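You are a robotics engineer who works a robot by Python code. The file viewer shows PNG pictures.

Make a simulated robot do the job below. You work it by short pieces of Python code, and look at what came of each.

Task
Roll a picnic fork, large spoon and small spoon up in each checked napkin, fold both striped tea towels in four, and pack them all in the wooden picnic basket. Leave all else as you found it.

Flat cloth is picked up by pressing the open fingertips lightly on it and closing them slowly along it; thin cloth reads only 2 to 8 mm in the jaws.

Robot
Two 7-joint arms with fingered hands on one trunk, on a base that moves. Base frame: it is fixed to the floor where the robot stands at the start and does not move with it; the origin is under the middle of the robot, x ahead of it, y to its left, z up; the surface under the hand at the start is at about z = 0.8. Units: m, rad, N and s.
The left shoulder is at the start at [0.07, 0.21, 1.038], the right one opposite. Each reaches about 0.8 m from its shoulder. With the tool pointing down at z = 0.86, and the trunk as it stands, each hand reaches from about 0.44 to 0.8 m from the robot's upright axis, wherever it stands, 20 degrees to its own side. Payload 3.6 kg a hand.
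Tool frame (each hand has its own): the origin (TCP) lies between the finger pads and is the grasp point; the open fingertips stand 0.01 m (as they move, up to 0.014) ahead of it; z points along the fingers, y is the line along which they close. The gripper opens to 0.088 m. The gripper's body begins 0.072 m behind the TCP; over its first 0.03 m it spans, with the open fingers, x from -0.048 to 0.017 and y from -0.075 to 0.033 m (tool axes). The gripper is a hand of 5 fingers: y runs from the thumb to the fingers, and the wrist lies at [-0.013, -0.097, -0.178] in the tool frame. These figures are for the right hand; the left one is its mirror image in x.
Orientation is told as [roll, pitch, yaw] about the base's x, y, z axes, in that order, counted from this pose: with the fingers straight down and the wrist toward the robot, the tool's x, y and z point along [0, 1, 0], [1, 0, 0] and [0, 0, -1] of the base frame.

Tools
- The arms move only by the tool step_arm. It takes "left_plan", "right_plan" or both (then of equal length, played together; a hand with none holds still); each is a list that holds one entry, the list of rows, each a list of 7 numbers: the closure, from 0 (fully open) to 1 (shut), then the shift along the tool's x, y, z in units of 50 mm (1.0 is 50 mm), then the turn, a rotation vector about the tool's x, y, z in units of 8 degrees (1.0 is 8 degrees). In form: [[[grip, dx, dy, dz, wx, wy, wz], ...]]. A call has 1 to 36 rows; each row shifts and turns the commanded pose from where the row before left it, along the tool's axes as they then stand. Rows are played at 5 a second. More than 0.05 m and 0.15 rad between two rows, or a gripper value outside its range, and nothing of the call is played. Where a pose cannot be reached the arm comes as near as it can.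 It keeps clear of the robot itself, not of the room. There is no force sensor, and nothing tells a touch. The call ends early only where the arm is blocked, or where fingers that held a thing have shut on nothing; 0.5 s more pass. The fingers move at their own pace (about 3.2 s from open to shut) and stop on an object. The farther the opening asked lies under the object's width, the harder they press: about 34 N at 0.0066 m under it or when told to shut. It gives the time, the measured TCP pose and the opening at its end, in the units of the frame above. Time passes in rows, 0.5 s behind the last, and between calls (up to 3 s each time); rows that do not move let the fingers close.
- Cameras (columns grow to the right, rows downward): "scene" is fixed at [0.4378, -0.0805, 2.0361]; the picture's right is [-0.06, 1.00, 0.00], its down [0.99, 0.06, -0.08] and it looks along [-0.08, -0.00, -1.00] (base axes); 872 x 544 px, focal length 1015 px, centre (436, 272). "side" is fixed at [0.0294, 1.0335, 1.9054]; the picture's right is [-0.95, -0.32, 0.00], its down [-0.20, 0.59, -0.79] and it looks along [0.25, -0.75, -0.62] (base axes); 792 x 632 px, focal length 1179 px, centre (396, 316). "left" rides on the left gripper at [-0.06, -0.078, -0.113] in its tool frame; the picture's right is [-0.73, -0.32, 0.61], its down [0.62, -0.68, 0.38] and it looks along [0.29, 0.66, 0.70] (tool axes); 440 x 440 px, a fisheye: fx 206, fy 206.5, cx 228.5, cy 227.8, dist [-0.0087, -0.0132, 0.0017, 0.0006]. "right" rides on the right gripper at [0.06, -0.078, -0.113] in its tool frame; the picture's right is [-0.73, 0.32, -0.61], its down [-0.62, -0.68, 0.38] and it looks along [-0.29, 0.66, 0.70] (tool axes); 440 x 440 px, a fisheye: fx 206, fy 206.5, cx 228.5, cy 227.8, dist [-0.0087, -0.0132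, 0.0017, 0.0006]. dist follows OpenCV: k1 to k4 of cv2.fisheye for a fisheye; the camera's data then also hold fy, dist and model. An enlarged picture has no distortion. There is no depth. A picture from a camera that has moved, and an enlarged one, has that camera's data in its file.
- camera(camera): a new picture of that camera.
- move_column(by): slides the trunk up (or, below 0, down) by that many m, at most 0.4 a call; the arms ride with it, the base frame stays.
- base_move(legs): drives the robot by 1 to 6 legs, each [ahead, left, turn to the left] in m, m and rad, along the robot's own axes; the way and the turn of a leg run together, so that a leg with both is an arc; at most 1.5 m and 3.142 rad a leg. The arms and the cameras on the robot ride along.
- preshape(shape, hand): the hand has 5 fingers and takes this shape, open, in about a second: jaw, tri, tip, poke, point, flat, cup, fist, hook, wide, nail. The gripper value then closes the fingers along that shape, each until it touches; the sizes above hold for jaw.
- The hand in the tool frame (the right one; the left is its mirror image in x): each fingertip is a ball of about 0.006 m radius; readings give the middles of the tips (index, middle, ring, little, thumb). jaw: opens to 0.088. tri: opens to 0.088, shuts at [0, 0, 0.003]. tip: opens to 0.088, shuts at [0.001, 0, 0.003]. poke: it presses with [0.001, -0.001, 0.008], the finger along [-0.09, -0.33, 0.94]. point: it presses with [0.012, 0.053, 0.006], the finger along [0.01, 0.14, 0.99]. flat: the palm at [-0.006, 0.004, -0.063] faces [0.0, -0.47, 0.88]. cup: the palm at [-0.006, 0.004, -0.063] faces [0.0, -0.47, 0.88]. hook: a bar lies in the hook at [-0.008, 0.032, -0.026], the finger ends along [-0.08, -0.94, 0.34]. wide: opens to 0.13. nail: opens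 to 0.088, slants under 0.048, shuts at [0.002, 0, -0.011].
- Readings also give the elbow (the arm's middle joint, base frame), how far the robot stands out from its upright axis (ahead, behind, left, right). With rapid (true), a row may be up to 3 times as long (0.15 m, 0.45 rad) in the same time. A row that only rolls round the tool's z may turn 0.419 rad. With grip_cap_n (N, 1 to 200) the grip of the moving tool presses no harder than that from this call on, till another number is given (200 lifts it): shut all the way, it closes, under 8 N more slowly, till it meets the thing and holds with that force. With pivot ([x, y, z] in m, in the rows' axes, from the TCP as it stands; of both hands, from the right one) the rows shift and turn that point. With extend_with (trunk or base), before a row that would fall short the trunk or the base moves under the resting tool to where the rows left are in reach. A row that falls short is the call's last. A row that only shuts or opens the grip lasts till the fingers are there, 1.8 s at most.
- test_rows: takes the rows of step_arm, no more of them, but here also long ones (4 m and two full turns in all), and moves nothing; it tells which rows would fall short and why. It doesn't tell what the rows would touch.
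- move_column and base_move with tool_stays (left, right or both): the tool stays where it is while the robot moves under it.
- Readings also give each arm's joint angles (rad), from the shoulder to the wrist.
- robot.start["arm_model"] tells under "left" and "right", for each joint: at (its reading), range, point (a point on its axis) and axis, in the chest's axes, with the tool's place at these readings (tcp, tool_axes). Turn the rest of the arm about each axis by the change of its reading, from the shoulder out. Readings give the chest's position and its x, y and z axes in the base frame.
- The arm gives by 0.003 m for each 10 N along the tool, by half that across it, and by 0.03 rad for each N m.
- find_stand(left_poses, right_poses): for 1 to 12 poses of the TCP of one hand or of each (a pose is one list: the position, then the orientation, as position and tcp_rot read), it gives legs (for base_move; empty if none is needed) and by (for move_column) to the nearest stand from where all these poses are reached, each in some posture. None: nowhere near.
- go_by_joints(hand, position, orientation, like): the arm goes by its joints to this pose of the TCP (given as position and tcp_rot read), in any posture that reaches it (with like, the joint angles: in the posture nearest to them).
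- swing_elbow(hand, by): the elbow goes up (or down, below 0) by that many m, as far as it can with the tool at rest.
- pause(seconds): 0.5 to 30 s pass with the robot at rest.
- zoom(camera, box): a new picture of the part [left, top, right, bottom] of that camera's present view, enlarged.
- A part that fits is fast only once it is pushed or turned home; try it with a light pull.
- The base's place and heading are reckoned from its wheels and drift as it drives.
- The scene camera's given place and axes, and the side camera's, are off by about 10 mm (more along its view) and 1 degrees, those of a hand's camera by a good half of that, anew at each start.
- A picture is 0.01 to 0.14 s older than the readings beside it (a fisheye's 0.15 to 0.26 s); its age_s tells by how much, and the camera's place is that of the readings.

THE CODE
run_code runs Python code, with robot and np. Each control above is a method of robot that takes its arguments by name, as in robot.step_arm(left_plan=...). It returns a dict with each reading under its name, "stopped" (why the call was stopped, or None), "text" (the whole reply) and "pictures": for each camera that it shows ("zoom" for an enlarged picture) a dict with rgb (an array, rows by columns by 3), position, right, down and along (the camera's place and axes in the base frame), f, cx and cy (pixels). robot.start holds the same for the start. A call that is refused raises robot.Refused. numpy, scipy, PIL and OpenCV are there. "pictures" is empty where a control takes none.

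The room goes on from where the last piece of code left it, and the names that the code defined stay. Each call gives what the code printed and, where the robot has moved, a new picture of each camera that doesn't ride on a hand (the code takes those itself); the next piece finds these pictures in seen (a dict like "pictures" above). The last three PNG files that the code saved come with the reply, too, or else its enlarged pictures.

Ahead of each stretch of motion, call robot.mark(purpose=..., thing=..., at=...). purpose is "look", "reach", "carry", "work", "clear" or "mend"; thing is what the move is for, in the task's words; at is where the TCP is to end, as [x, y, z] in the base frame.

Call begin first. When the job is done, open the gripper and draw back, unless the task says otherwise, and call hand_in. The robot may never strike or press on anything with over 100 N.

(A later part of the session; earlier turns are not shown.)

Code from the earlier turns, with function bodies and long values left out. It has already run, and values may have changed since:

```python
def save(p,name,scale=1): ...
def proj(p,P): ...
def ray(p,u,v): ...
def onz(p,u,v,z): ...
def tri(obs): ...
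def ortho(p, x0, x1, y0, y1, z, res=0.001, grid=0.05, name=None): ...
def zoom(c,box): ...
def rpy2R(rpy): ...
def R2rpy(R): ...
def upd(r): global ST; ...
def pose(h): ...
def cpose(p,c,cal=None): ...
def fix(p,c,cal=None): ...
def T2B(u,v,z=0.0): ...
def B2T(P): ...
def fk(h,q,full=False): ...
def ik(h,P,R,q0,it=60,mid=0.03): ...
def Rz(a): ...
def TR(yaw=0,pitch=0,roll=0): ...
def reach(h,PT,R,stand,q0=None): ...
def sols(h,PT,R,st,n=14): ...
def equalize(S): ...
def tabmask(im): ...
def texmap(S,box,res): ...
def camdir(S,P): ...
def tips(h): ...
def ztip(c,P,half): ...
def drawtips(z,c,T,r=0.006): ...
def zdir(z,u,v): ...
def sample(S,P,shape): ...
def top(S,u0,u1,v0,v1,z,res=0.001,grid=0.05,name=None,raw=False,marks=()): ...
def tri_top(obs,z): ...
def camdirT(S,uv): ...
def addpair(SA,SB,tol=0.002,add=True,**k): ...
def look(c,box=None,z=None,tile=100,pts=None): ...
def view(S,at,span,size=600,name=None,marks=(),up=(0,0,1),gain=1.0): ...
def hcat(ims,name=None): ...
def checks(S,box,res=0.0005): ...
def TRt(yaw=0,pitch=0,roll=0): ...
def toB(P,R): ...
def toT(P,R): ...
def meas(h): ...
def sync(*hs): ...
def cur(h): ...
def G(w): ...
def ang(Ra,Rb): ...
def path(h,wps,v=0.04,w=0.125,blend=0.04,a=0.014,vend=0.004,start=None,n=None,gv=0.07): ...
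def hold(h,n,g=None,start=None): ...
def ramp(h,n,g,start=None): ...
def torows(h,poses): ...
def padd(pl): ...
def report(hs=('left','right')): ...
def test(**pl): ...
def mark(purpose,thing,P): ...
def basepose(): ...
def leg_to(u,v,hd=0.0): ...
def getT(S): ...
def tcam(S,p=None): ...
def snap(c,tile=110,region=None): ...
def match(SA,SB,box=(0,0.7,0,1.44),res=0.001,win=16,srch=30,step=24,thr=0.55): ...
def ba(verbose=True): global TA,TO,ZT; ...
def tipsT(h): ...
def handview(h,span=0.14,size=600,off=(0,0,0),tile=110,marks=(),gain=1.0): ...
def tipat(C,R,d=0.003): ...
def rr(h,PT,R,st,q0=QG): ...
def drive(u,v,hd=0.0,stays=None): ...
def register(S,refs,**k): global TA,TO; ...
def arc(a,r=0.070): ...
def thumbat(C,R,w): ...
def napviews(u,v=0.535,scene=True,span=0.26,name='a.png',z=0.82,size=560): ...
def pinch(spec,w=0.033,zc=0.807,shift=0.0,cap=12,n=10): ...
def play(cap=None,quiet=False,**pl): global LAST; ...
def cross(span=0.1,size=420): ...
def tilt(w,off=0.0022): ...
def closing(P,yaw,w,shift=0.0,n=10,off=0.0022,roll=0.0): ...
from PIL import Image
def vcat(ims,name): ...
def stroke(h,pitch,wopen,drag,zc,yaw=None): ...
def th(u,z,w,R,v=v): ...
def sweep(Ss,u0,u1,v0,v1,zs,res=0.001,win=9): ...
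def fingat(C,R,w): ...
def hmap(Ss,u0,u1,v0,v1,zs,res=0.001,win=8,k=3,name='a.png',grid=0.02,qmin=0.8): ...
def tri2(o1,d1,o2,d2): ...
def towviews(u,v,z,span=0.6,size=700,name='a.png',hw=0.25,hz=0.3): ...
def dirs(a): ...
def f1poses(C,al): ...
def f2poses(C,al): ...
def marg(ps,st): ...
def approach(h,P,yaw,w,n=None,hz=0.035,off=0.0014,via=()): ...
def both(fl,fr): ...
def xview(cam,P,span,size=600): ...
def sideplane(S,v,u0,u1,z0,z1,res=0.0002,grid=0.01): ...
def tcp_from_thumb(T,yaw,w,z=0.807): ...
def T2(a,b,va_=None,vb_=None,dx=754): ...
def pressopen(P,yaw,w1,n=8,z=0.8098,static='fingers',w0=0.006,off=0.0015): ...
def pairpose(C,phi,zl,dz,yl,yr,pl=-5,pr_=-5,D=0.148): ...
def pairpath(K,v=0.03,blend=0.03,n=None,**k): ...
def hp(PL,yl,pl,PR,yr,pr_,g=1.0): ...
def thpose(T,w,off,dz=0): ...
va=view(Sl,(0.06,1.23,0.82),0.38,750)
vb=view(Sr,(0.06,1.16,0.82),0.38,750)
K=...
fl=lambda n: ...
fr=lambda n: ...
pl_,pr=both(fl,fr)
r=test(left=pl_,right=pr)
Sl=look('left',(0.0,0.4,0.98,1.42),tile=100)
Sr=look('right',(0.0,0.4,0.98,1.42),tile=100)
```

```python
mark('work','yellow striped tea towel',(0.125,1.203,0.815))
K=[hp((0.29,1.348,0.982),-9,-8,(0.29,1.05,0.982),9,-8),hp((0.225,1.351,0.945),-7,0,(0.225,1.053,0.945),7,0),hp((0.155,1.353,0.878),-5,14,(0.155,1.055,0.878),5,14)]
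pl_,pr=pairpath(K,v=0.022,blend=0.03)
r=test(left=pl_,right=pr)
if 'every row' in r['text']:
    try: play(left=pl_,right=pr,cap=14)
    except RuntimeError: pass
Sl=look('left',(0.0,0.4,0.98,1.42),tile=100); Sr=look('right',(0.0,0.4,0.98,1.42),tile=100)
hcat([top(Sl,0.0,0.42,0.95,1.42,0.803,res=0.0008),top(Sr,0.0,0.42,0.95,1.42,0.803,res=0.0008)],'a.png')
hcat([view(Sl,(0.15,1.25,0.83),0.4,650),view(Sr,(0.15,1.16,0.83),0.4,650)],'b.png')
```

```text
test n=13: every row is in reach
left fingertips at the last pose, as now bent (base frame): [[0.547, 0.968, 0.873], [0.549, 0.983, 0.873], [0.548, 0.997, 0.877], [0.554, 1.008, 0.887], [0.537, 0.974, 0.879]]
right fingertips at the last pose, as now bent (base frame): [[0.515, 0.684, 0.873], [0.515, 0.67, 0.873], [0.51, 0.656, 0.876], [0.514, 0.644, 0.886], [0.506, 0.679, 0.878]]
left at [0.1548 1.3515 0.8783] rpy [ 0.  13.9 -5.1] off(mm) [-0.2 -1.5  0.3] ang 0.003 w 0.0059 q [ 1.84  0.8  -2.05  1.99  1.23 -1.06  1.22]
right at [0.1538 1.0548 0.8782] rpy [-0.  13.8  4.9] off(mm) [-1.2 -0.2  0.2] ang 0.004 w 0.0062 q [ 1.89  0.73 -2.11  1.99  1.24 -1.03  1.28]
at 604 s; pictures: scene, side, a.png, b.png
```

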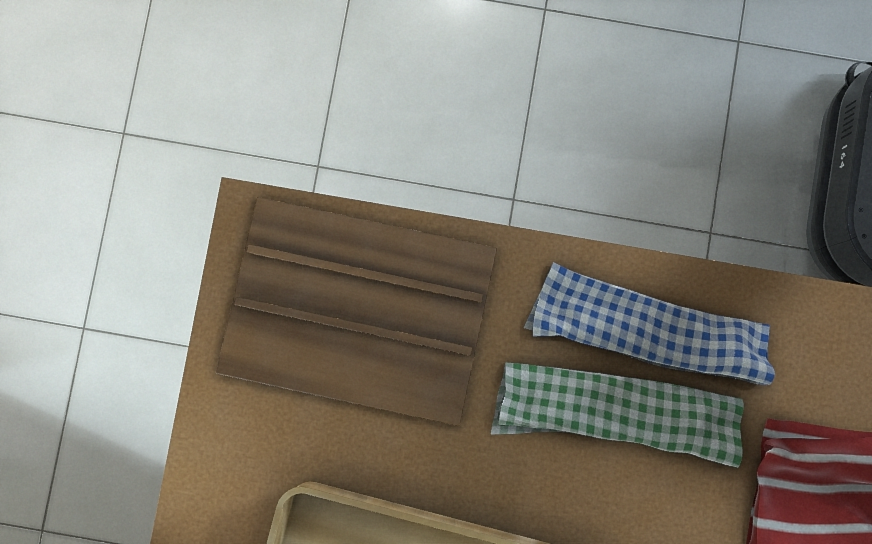

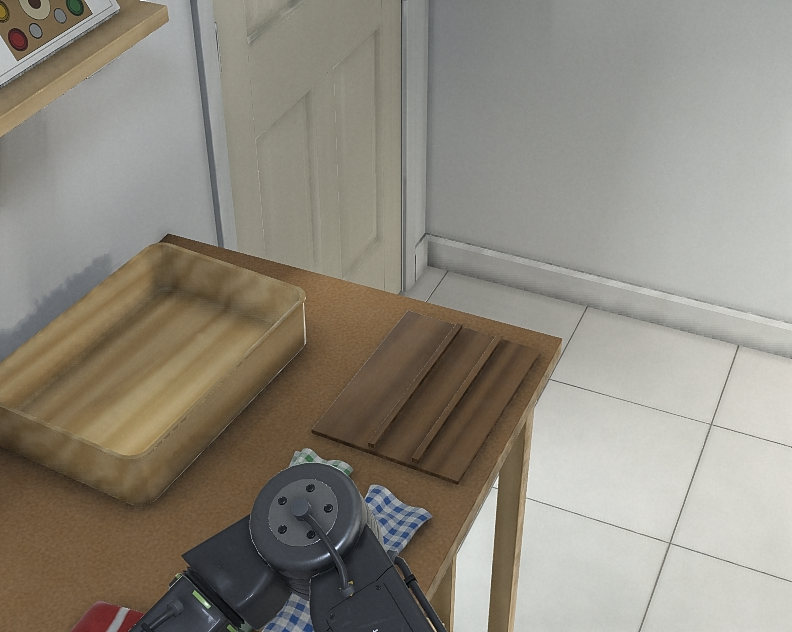

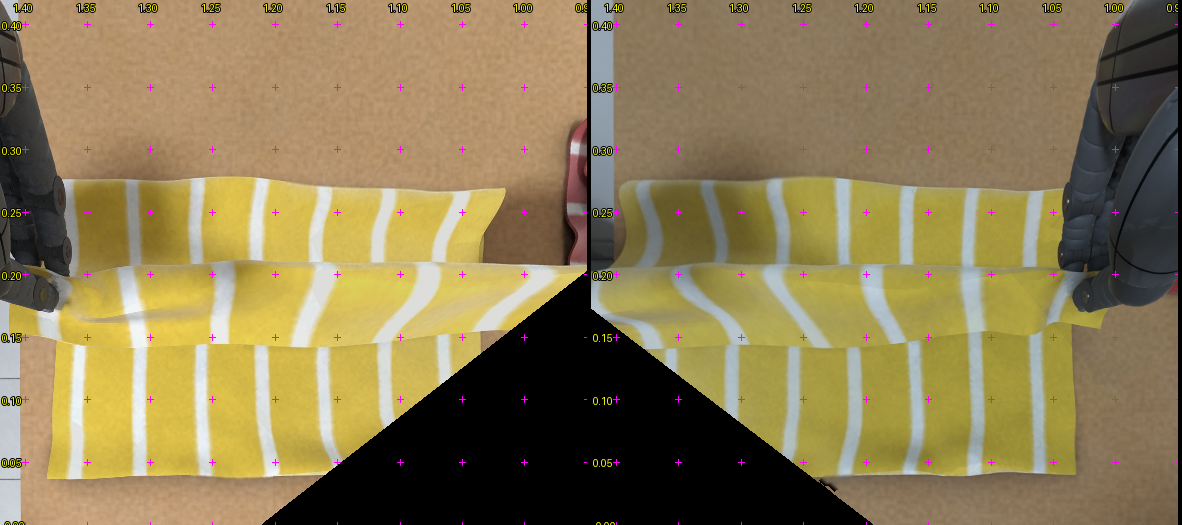

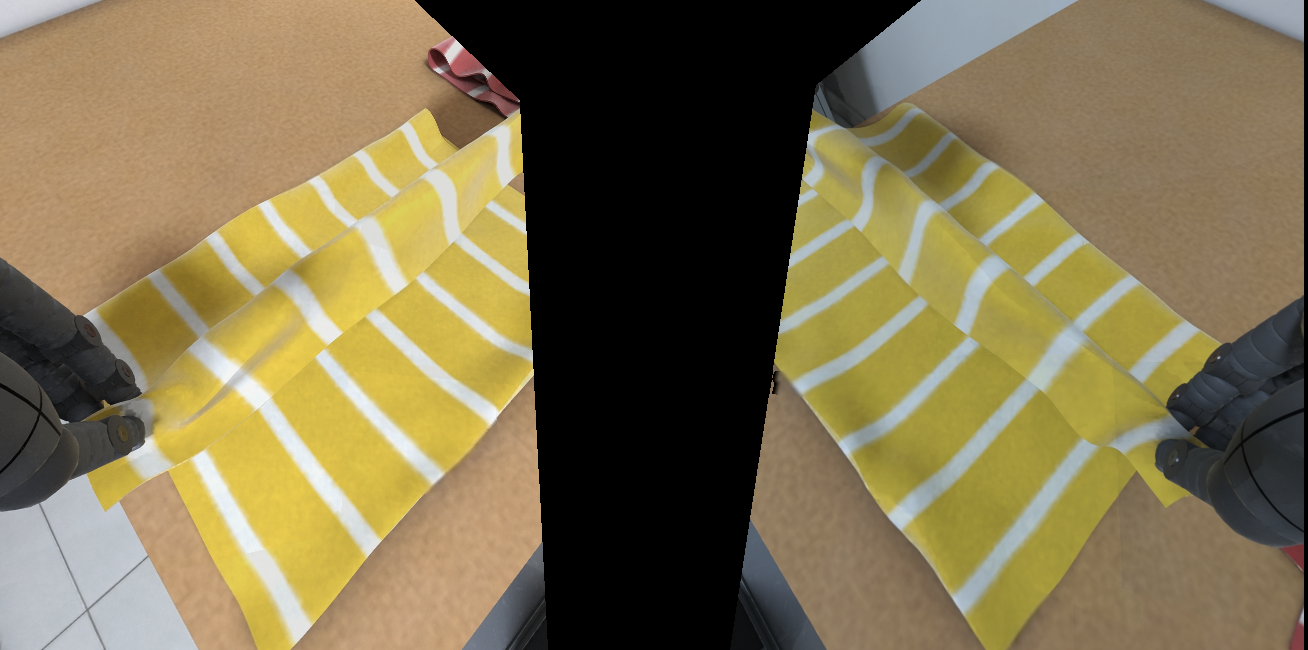

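```python
K=[hp((0.103,1.354,0.853),-4,18,(0.101,1.055,0.853),4,18)]
pl_,pr=pairpath(K,v=0.018)
r=test(left=pl_,right=pr)
if 'every row' in r['text']:
    try: play(left=pl_,right=pr,cap=14)
    except RuntimeError: pass
Sl=look('left',(0.0,0.34,0.98,1.42),tile=90); Sr=look('right',(0.0,0.34,0.98,1.42),tile=90)
hcat([top(Sl,0.0,0.34,0.95,1.42,0.803,res=0.0008),top(Sr,0.0,0.34,0.95,1.42,0.803,res=0.0008)],'a.png')
hcat([view(Sl,(0.15,1.25,0.82),0.4,650),view(Sr,(0.15,1.16,0.82),0.4,650)],'b.png')
vcat([sideplane(Sl,1.2085,0.0,0.32,0.78,0.88,res=0.0003),sideplane(Sr,1.2085,0.0,0.32,0.78,0.88,res=0.0003)],'c.png')
```

```text
test n=7: every row is in reach
left fingertips at the last pose, as now bent (base frame): [[0.495, 0.975, 0.847], [0.497, 0.99, 0.848], [0.496, 1.004, 0.852], [0.502, 1.015, 0.861], [0.485, 0.981, 0.854]]
right fingertips at the last pose, as now bent (base frame): [[0.461, 0.69, 0.847], [0.46, 0.676, 0.847], [0.456, 0.663, 0.851], [0.46, 0.65, 0.861], [0.451, 0.686, 0.854]]
left at [0.103  1.3523 0.8532] rpy [ 0.  17.9 -4. ] off(mm) [-0.  -1.7  0.2] ang 0.002 w 0.0056 q [ 1.8   0.84 -2.07  2.13  1.17 -1.11  1.33]
right at [0.0995 1.0543 0.853 ] rpy [ 0. 18.  4.] off(mm) [-1.5 -0.7  0. ] ang 0.001 w 0.0062 q [ 1.85  0.77 -2.13  2.13  1.18 -1.08  1.4 ]
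at 606 s; pictures: scene, side, a.png, b.png, c.png
```

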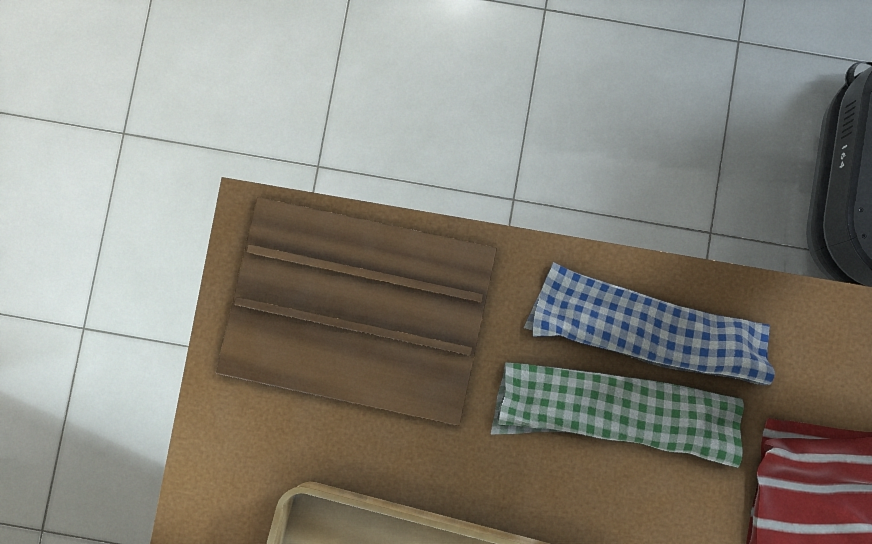

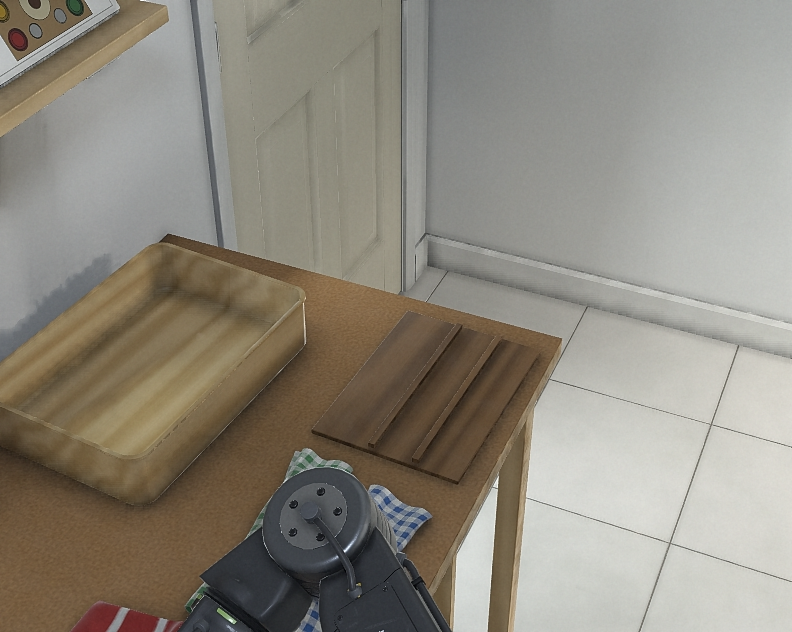

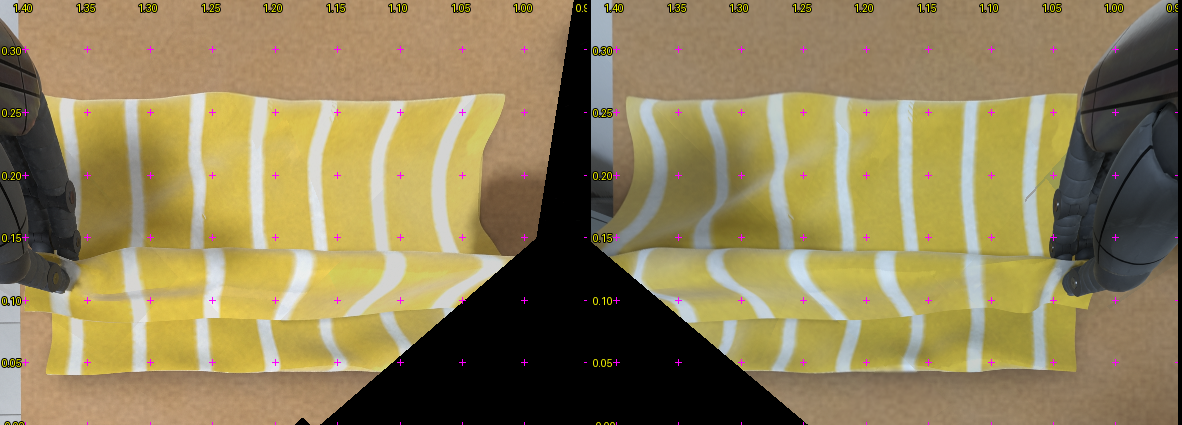

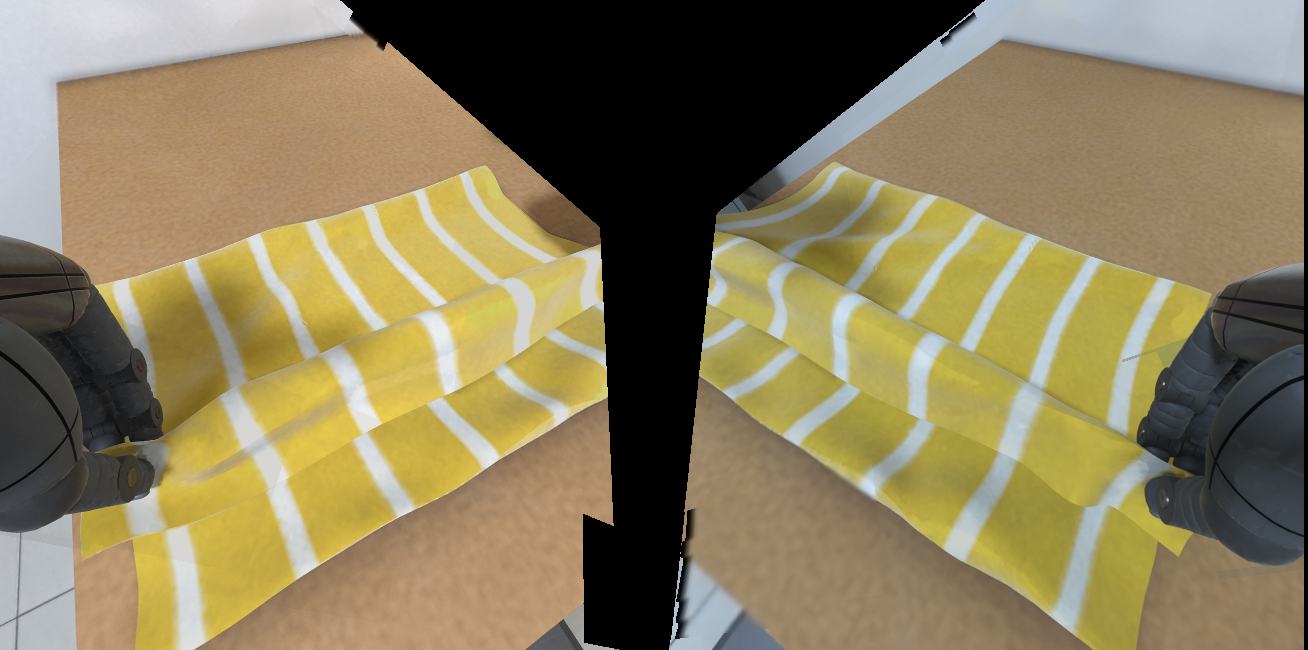

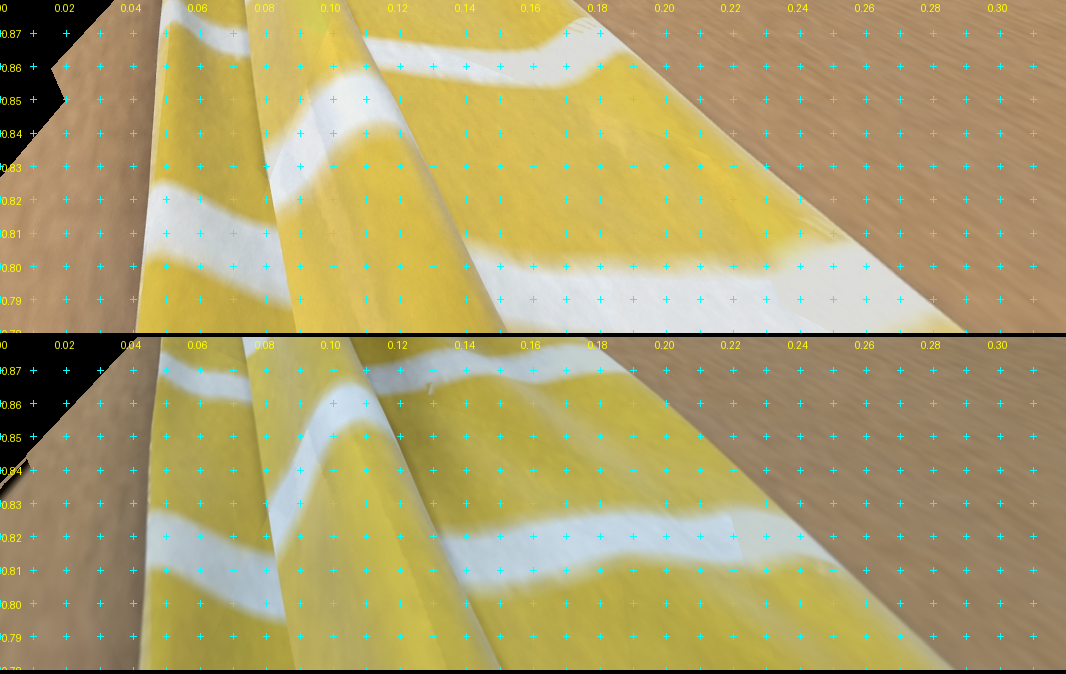

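```python
Sl=look('left',(0.01,0.1,1.1,1.41),z=[0.8,0.82],tile=55); Sr=look('right',(0.01,0.1,1.0,1.3),z=[0.8,0.82],tile=55)
hcat([view(Sl,(0.05,1.365,0.805),0.11,600,up=(1,0,0.3)),view(Sl,(0.05,1.22,0.805),0.16,600)],'a.png')
hcat([view(Sr,(0.05,1.19,0.805),0.16,600),view(Sr,(0.05,1.05,0.805),0.11,600,up=(1,0,0.3))],'b.png')
```

```text
at 606 s; pictures: a.png, b.png
```

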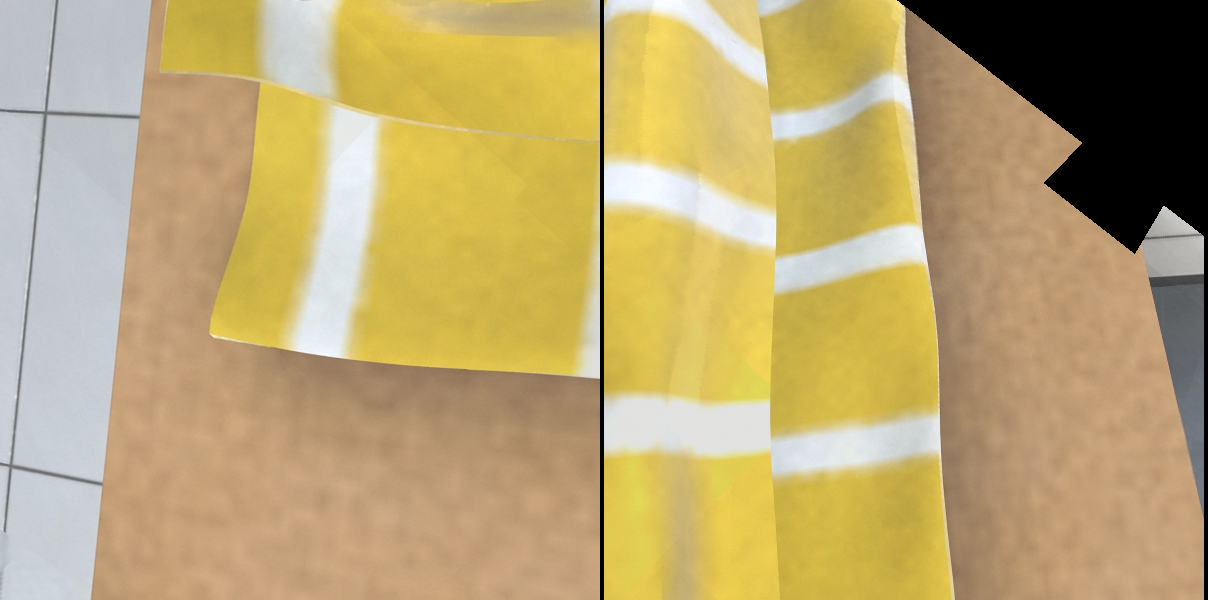

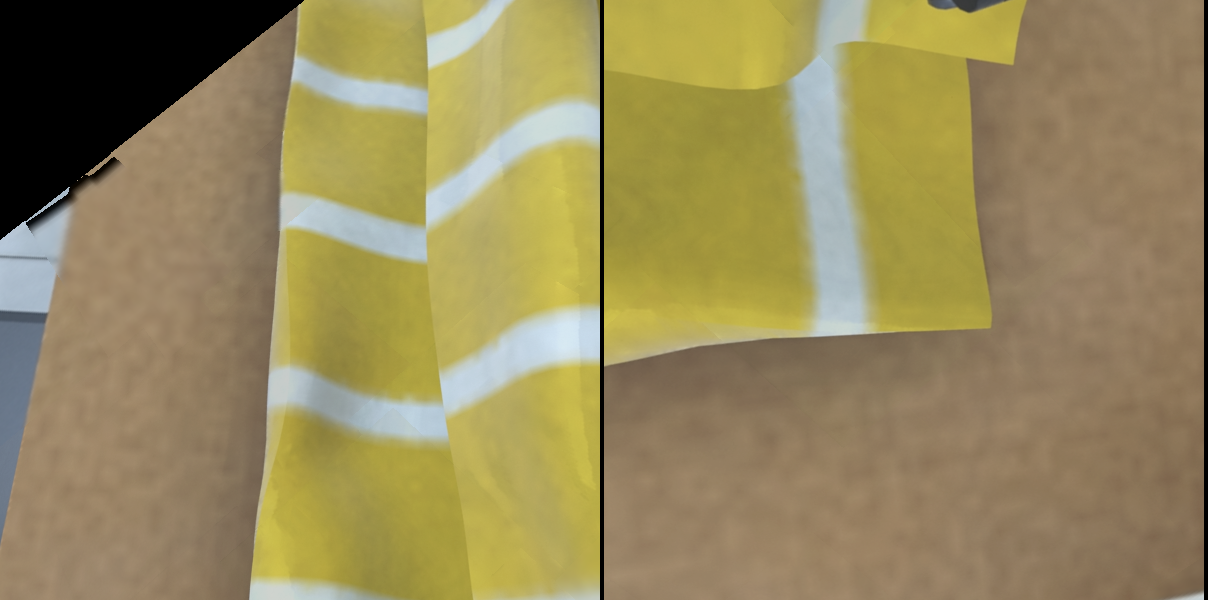

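```python
mark('mend','yellow striped tea towel',(0.06,1.2,1.30))
K=[hp((0.13,1.35,0.99),-10,-5,(0.13,1.054,0.99),10,-5),hp((0.09,1.346,1.2),-24,-20,(0.09,1.05,1.2),24,-20),hp((0.052,1.345,1.30),-30,-26,(0.052,1.049,1.30),30,-26)]
pl_,pr=pairpath(K,v=0.028,blend=0.04)
r=test(left=pl_,right=pr)
if 'every row' in r['text']:
    try: play(left=pl_,right=pr,cap=14)
    except RuntimeError: pass
Sl=look('left',(0.02,0.12,1.0,1.4),z=[0.8,0.88],tile=60); Sr=look('right',(0.02,0.12,1.0,1.4),z=[0.8,0.88],tile=60)
va=view(Sl,(0.06,1.23,0.85),0.38,750); vb=view(Sr,(0.06,1.16,0.85),0.38,750)
hcat([va,vb],'a.png')
```

```text
test n=20: every row is in reach
left fingertips at the last pose, as now bent (base frame): [[0.441, 0.969, 1.3], [0.449, 0.981, 1.3], [0.453, 0.996, 1.301], [0.457, 1.006, 1.31], [0.434, 0.979, 1.298]]
right fingertips at the last pose, as now bent (base frame): [[0.41, 0.692, 1.301], [0.415, 0.68, 1.301], [0.416, 0.665, 1.301], [0.418, 0.652, 1.312], [0.402, 0.683, 1.299]]
left at [0.0519 1.3429 1.2995] rpy [  0.2 -25.7 -30. ] off(mm) [-0.1 -2.1 -0.5] ang 0.006 w 0.0017 q [ 2.55  1.1  -1.52  2.1   1.81 -1.2   0.69]
right at [0.0508 1.0476 1.2998] rpy [  0.  -26.2  30. ] off(mm) [-1.2 -1.4 -0.2] ang 0.003 w 0.0062 q [ 2.62  1.1  -1.6   2.1   1.82 -1.17  0.69]
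at 612 s; pictures: scene, side, a.png
```

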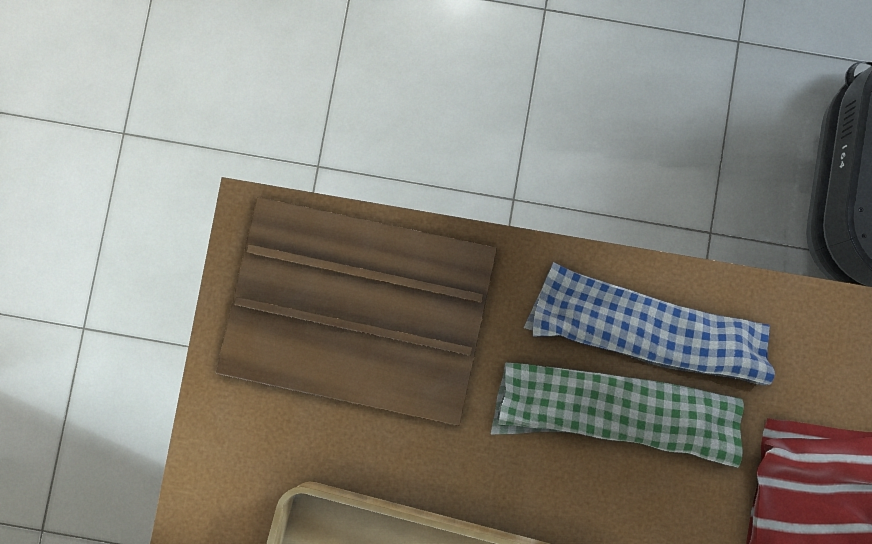

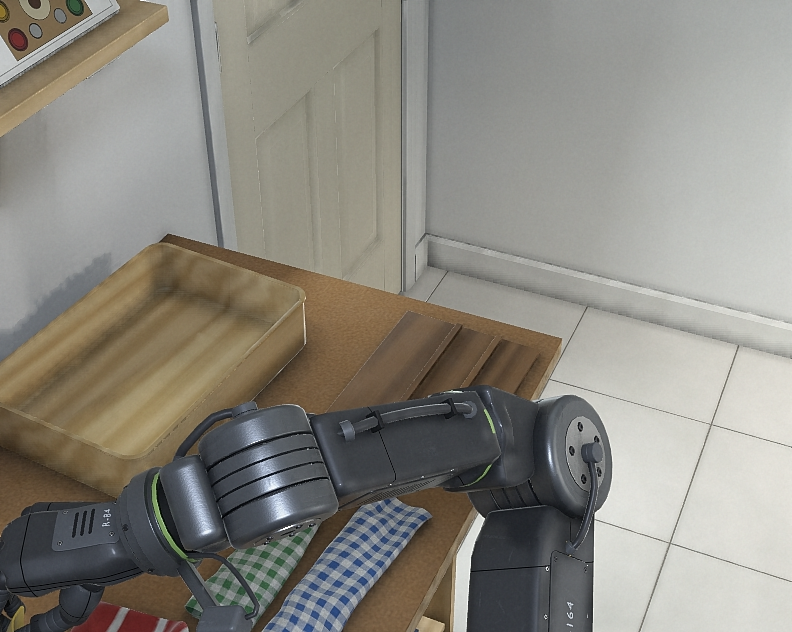

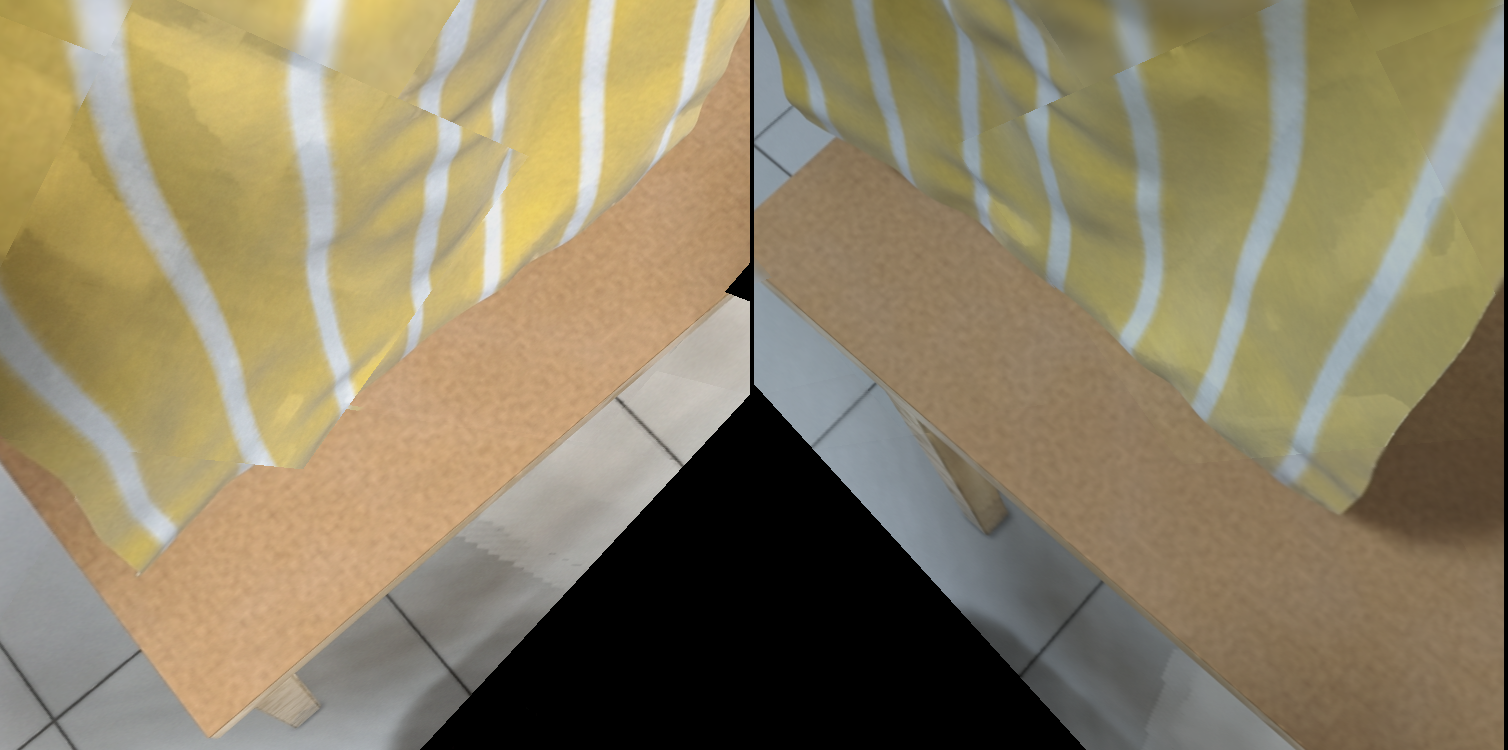

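```python
Sl=look('left',(0.02,0.12,1.0,1.4),z=[0.8,0.88],tile=60); Sr=look('right',(0.02,0.12,1.0,1.4),z=[0.8,0.88],tile=60)
va=view(Sl,(0.06,1.23,0.85),0.38,750); vb=view(Sr,(0.06,1.16,0.85),0.38,750)
hcat([va,vb],'a.png')
vl,_=handview('left',span=0.14,size=600); vr,_=handview('right',span=0.14,size=600)
hcat([vl,vr],'b.png')
```

```text
at 613 s; pictures: a.png, b.png
```

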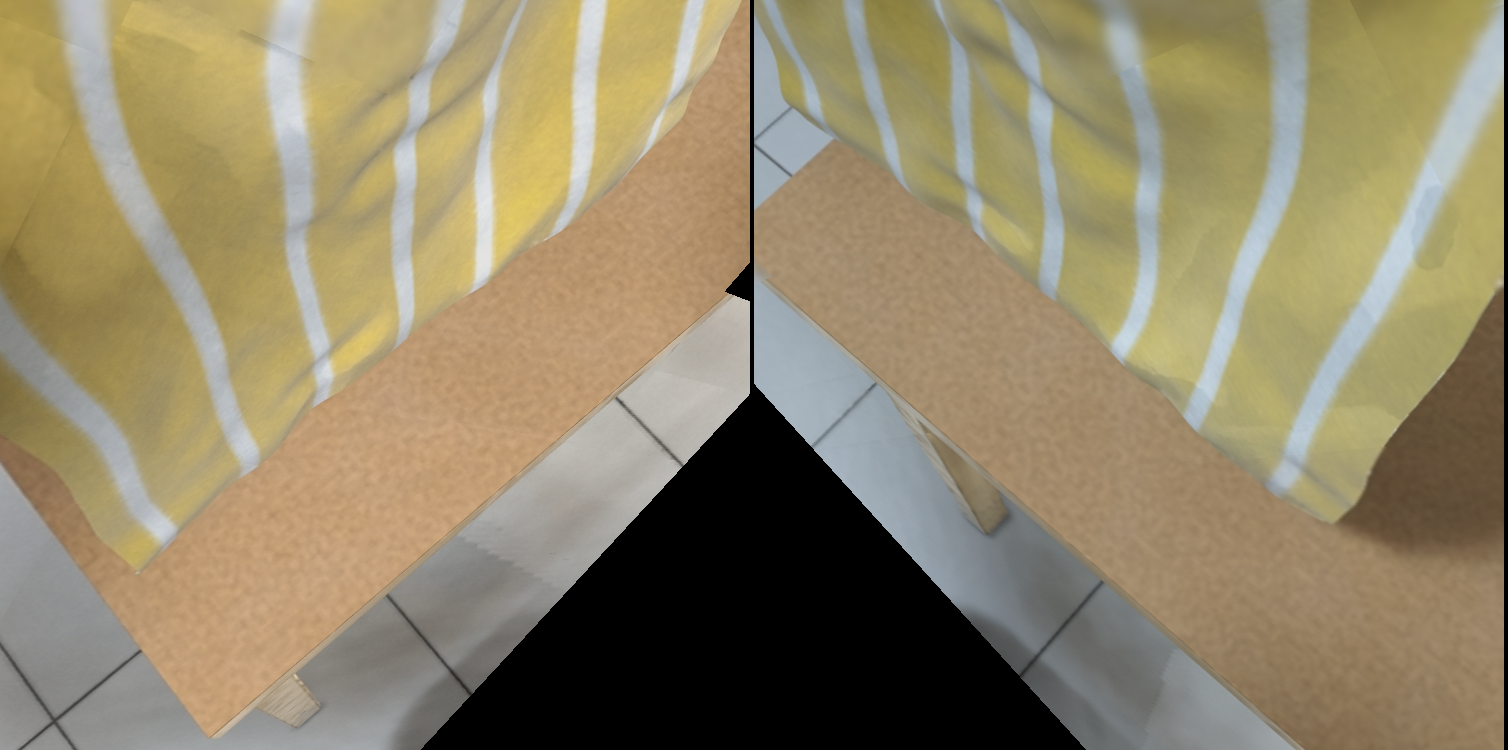

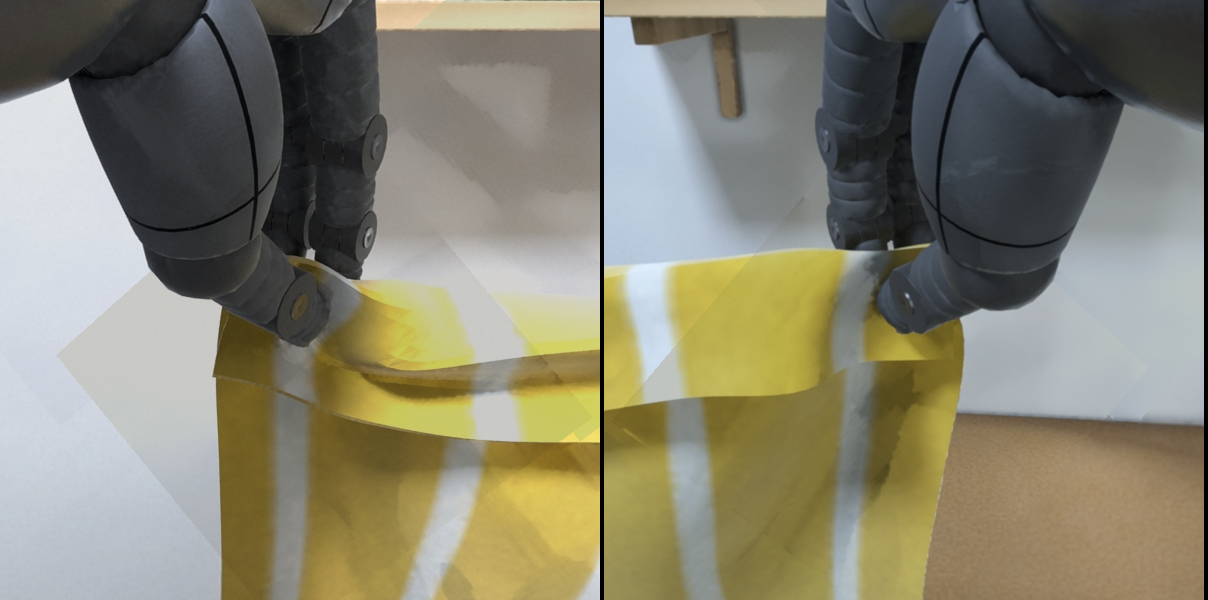

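```python
for a,b in [((168,538),(828,130)),((250,470),(906,188)),((320,402),(980,238)),((403,343),(1050,296)),((480,289),(1120,360)),((556,235),(1193,428)),((645,150),(1276,492))]: print(T2(a,b))
Sl=look('left',(0.02,0.12,1.28,1.4),z=[0.82,0.9],tile=35); Sr=look('right',(0.02,0.12,1.0,1.12),z=[0.82,0.9],tile=35)
hcat([view(Sl,(0.06,1.35,0.86),0.13,700),view(Sr,(0.06,1.05,0.86),0.13,700)],'a.png')
```

```text
(array([0.0507, 1.3591, 0.8814]), np.float64(0.0011))
(array([0.0558, 1.3105, 0.8701]), np.float64(0.0001))
(array([0.0617, 1.2633, 0.8662]), np.float64(0.0005))
(array([0.0596, 1.213 , 0.8689]), np.float64(0.0016))
(array([0.0571, 1.1641, 0.8682]), np.float64(0.0017))
(array([0.0541, 1.1144, 0.8692]), np.float64(0.001))
(array([0.0494, 1.0632, 0.8997]), np.float64(0.0032))
at 613 s; pictures: a.png
```

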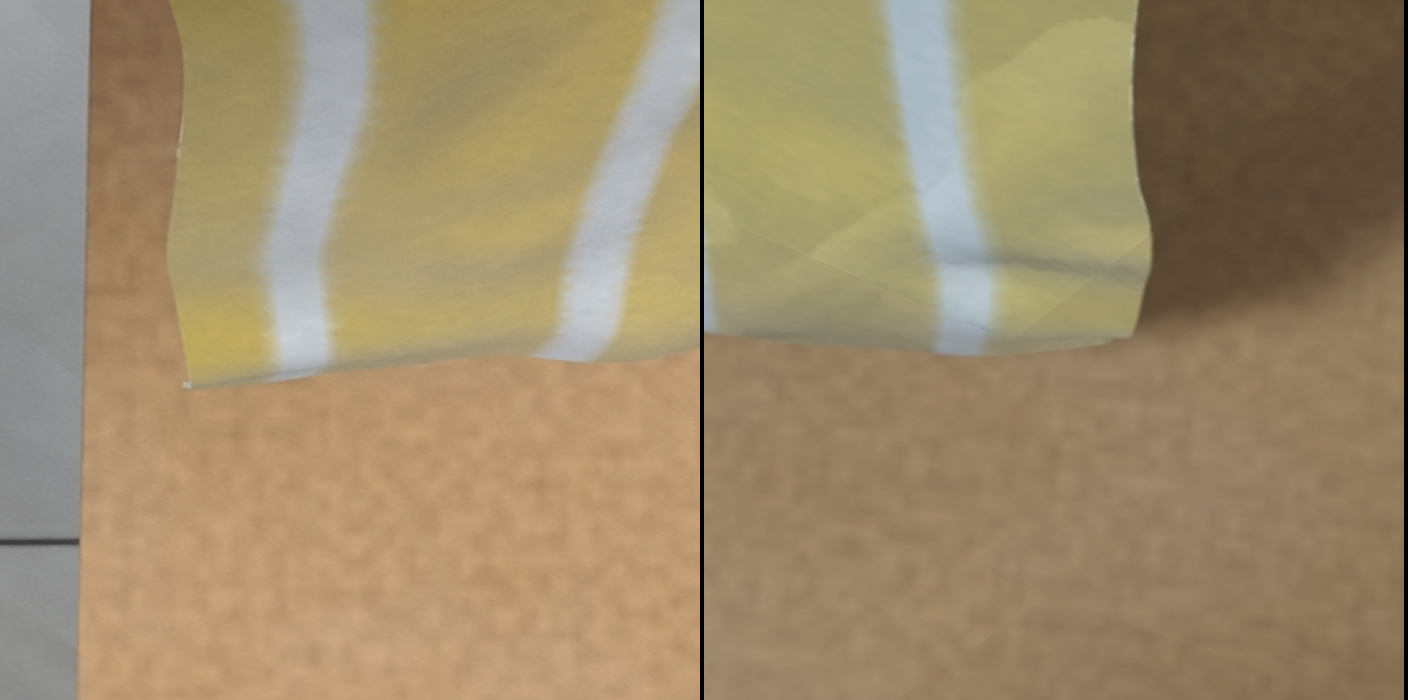

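```python
mark('work','yellow striped tea towel',(0.35,1.197,1.0))
K=[hp((0.05,1.345,1.268),-30,-24,(0.05,1.049,1.268),30,-24),hp((0.135,1.345,1.222),-24,-20,(0.135,1.049,1.222),24,-20),hp((0.20,1.345,1.155),-20,-14,(0.20,1.049,1.155),20,-14)]
fl=lambda n: path('left',[K[0][0]+(0.012,),K[1][0]+(0.016,),K[2][0]+(0.022,)],blend=0.012,n=n,vend=0.012)
fr=lambda n: path('right',[K[0][1]+(0.012,),K[1][1]+(0.016,),K[2][1]+(0.022,)],blend=0.012,n=n,vend=0.012)
pl_,pr=both(fl,fr)
r=test(left=pl_,right=pr)
if 'every row' in r['text']:
    try: play(left=pl_,right=pr,cap=14)
    except RuntimeError: pass
Sl=look('left',(0.03,0.22,1.0,1.42),tile=70); Sr=look('right',(0.03,0.22,1.0,1.42),tile=70)
hcat([top(Sl,0.0,0.3,0.98,1.42,0.803,res=0.0006),top(Sr,0.0,0.3,0.98,1.42,0.803,res=0.0006)],'a.png')
```

```text
test n=14: every row is in reach
left fingertips at the last pose, as now bent (base frame): [[0.59, 0.953, 1.153], [0.595, 0.968, 1.153], [0.596, 0.983, 1.155], [0.6, 0.994, 1.165], [0.581, 0.962, 1.153]]
right fingertips at the last pose, as now bent (base frame): [[0.559, 0.675, 1.154], [0.562, 0.661, 1.154], [0.56, 0.646, 1.155], [0.562, 0.634, 1.166], [0.55, 0.667, 1.155]]
left at [0.1998 1.3438 1.1551] rpy [  0.1 -14.  -20.2] off(mm) [-0.2 -1.2  0.1] ang 0.003 w 0.0017 q [ 2.24  0.92 -1.79  1.94  1.46 -1.04  0.78]
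right at [0.1983 1.0476 1.1551] rpy [ -0.  -14.2  19.9] off(mm) [-1.7 -1.4  0.1] ang 0.004 w 0.0062 q [ 2.3   0.91 -1.86  1.95  1.48 -1.    0.8 ]
at 617 s; pictures: scene, side, a.png
```

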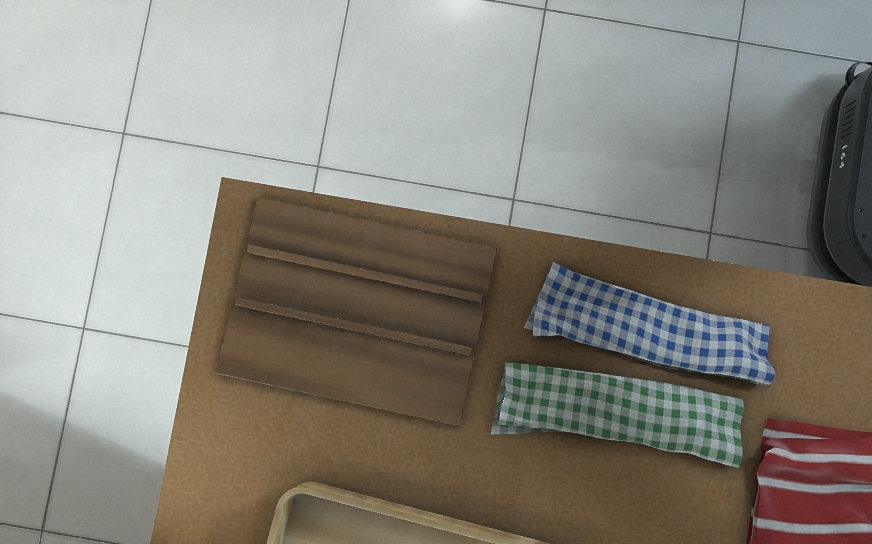

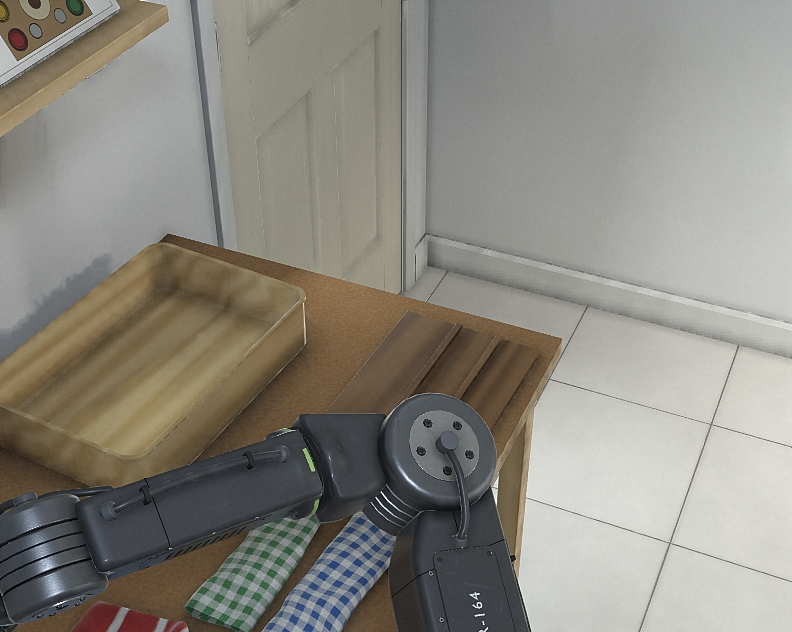

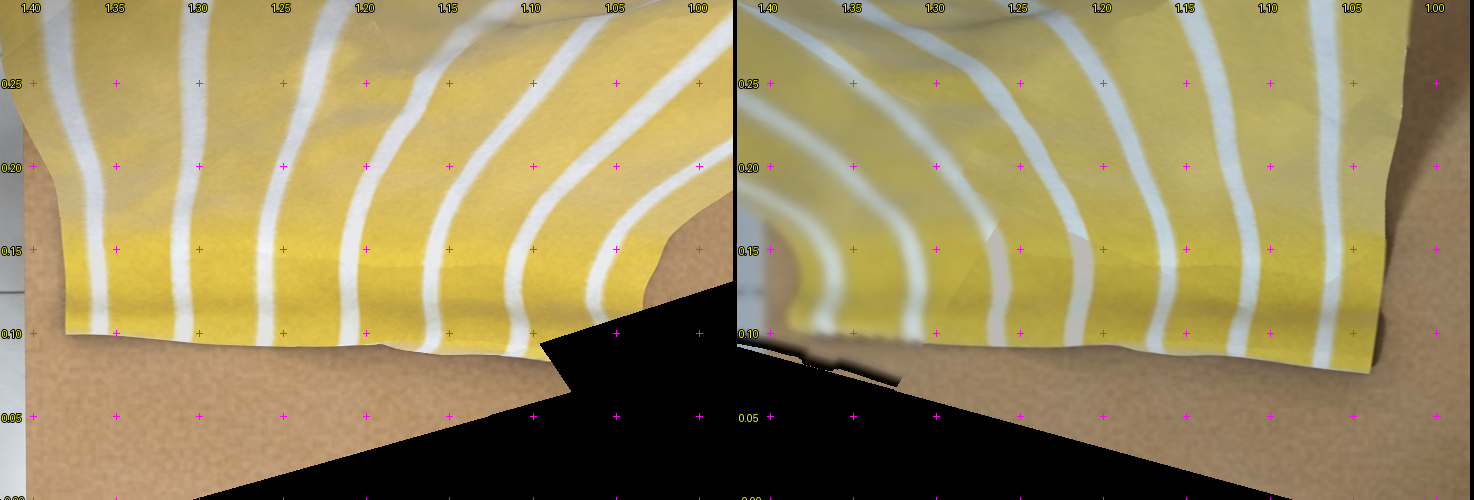

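```python
Sl=look('left',(0.06,0.16,1.0,1.41),z=[0.8,0.82],tile=38); Sr=look('right',(0.06,0.16,1.0,1.41),z=[0.8,0.82],tile=38)
hcat([view(Sl,(0.11,1.365,0.805),0.1,500,up=(1,0,0.3)),view(Sl,(0.1,1.2,0.805),0.14,500),view(Sl,(0.11,1.07,0.805),0.14,500)],'a.png')
hcat([view(Sr,(0.12,1.35,0.805),0.14,500),view(Sr,(0.1,1.19,0.805),0.14,500),view(Sr,(0.1,1.05,0.805),0.1,500,up=(1,0,0.3))],'b.png')
H=hmap([Sl,Sr],0.06,0.22,1.08,1.32,np.arange(0.798,0.85,0.001),name='c.png',qmin=0.6)
```

```text
at 617 s; pictures: a.png, b.png, c.png
```

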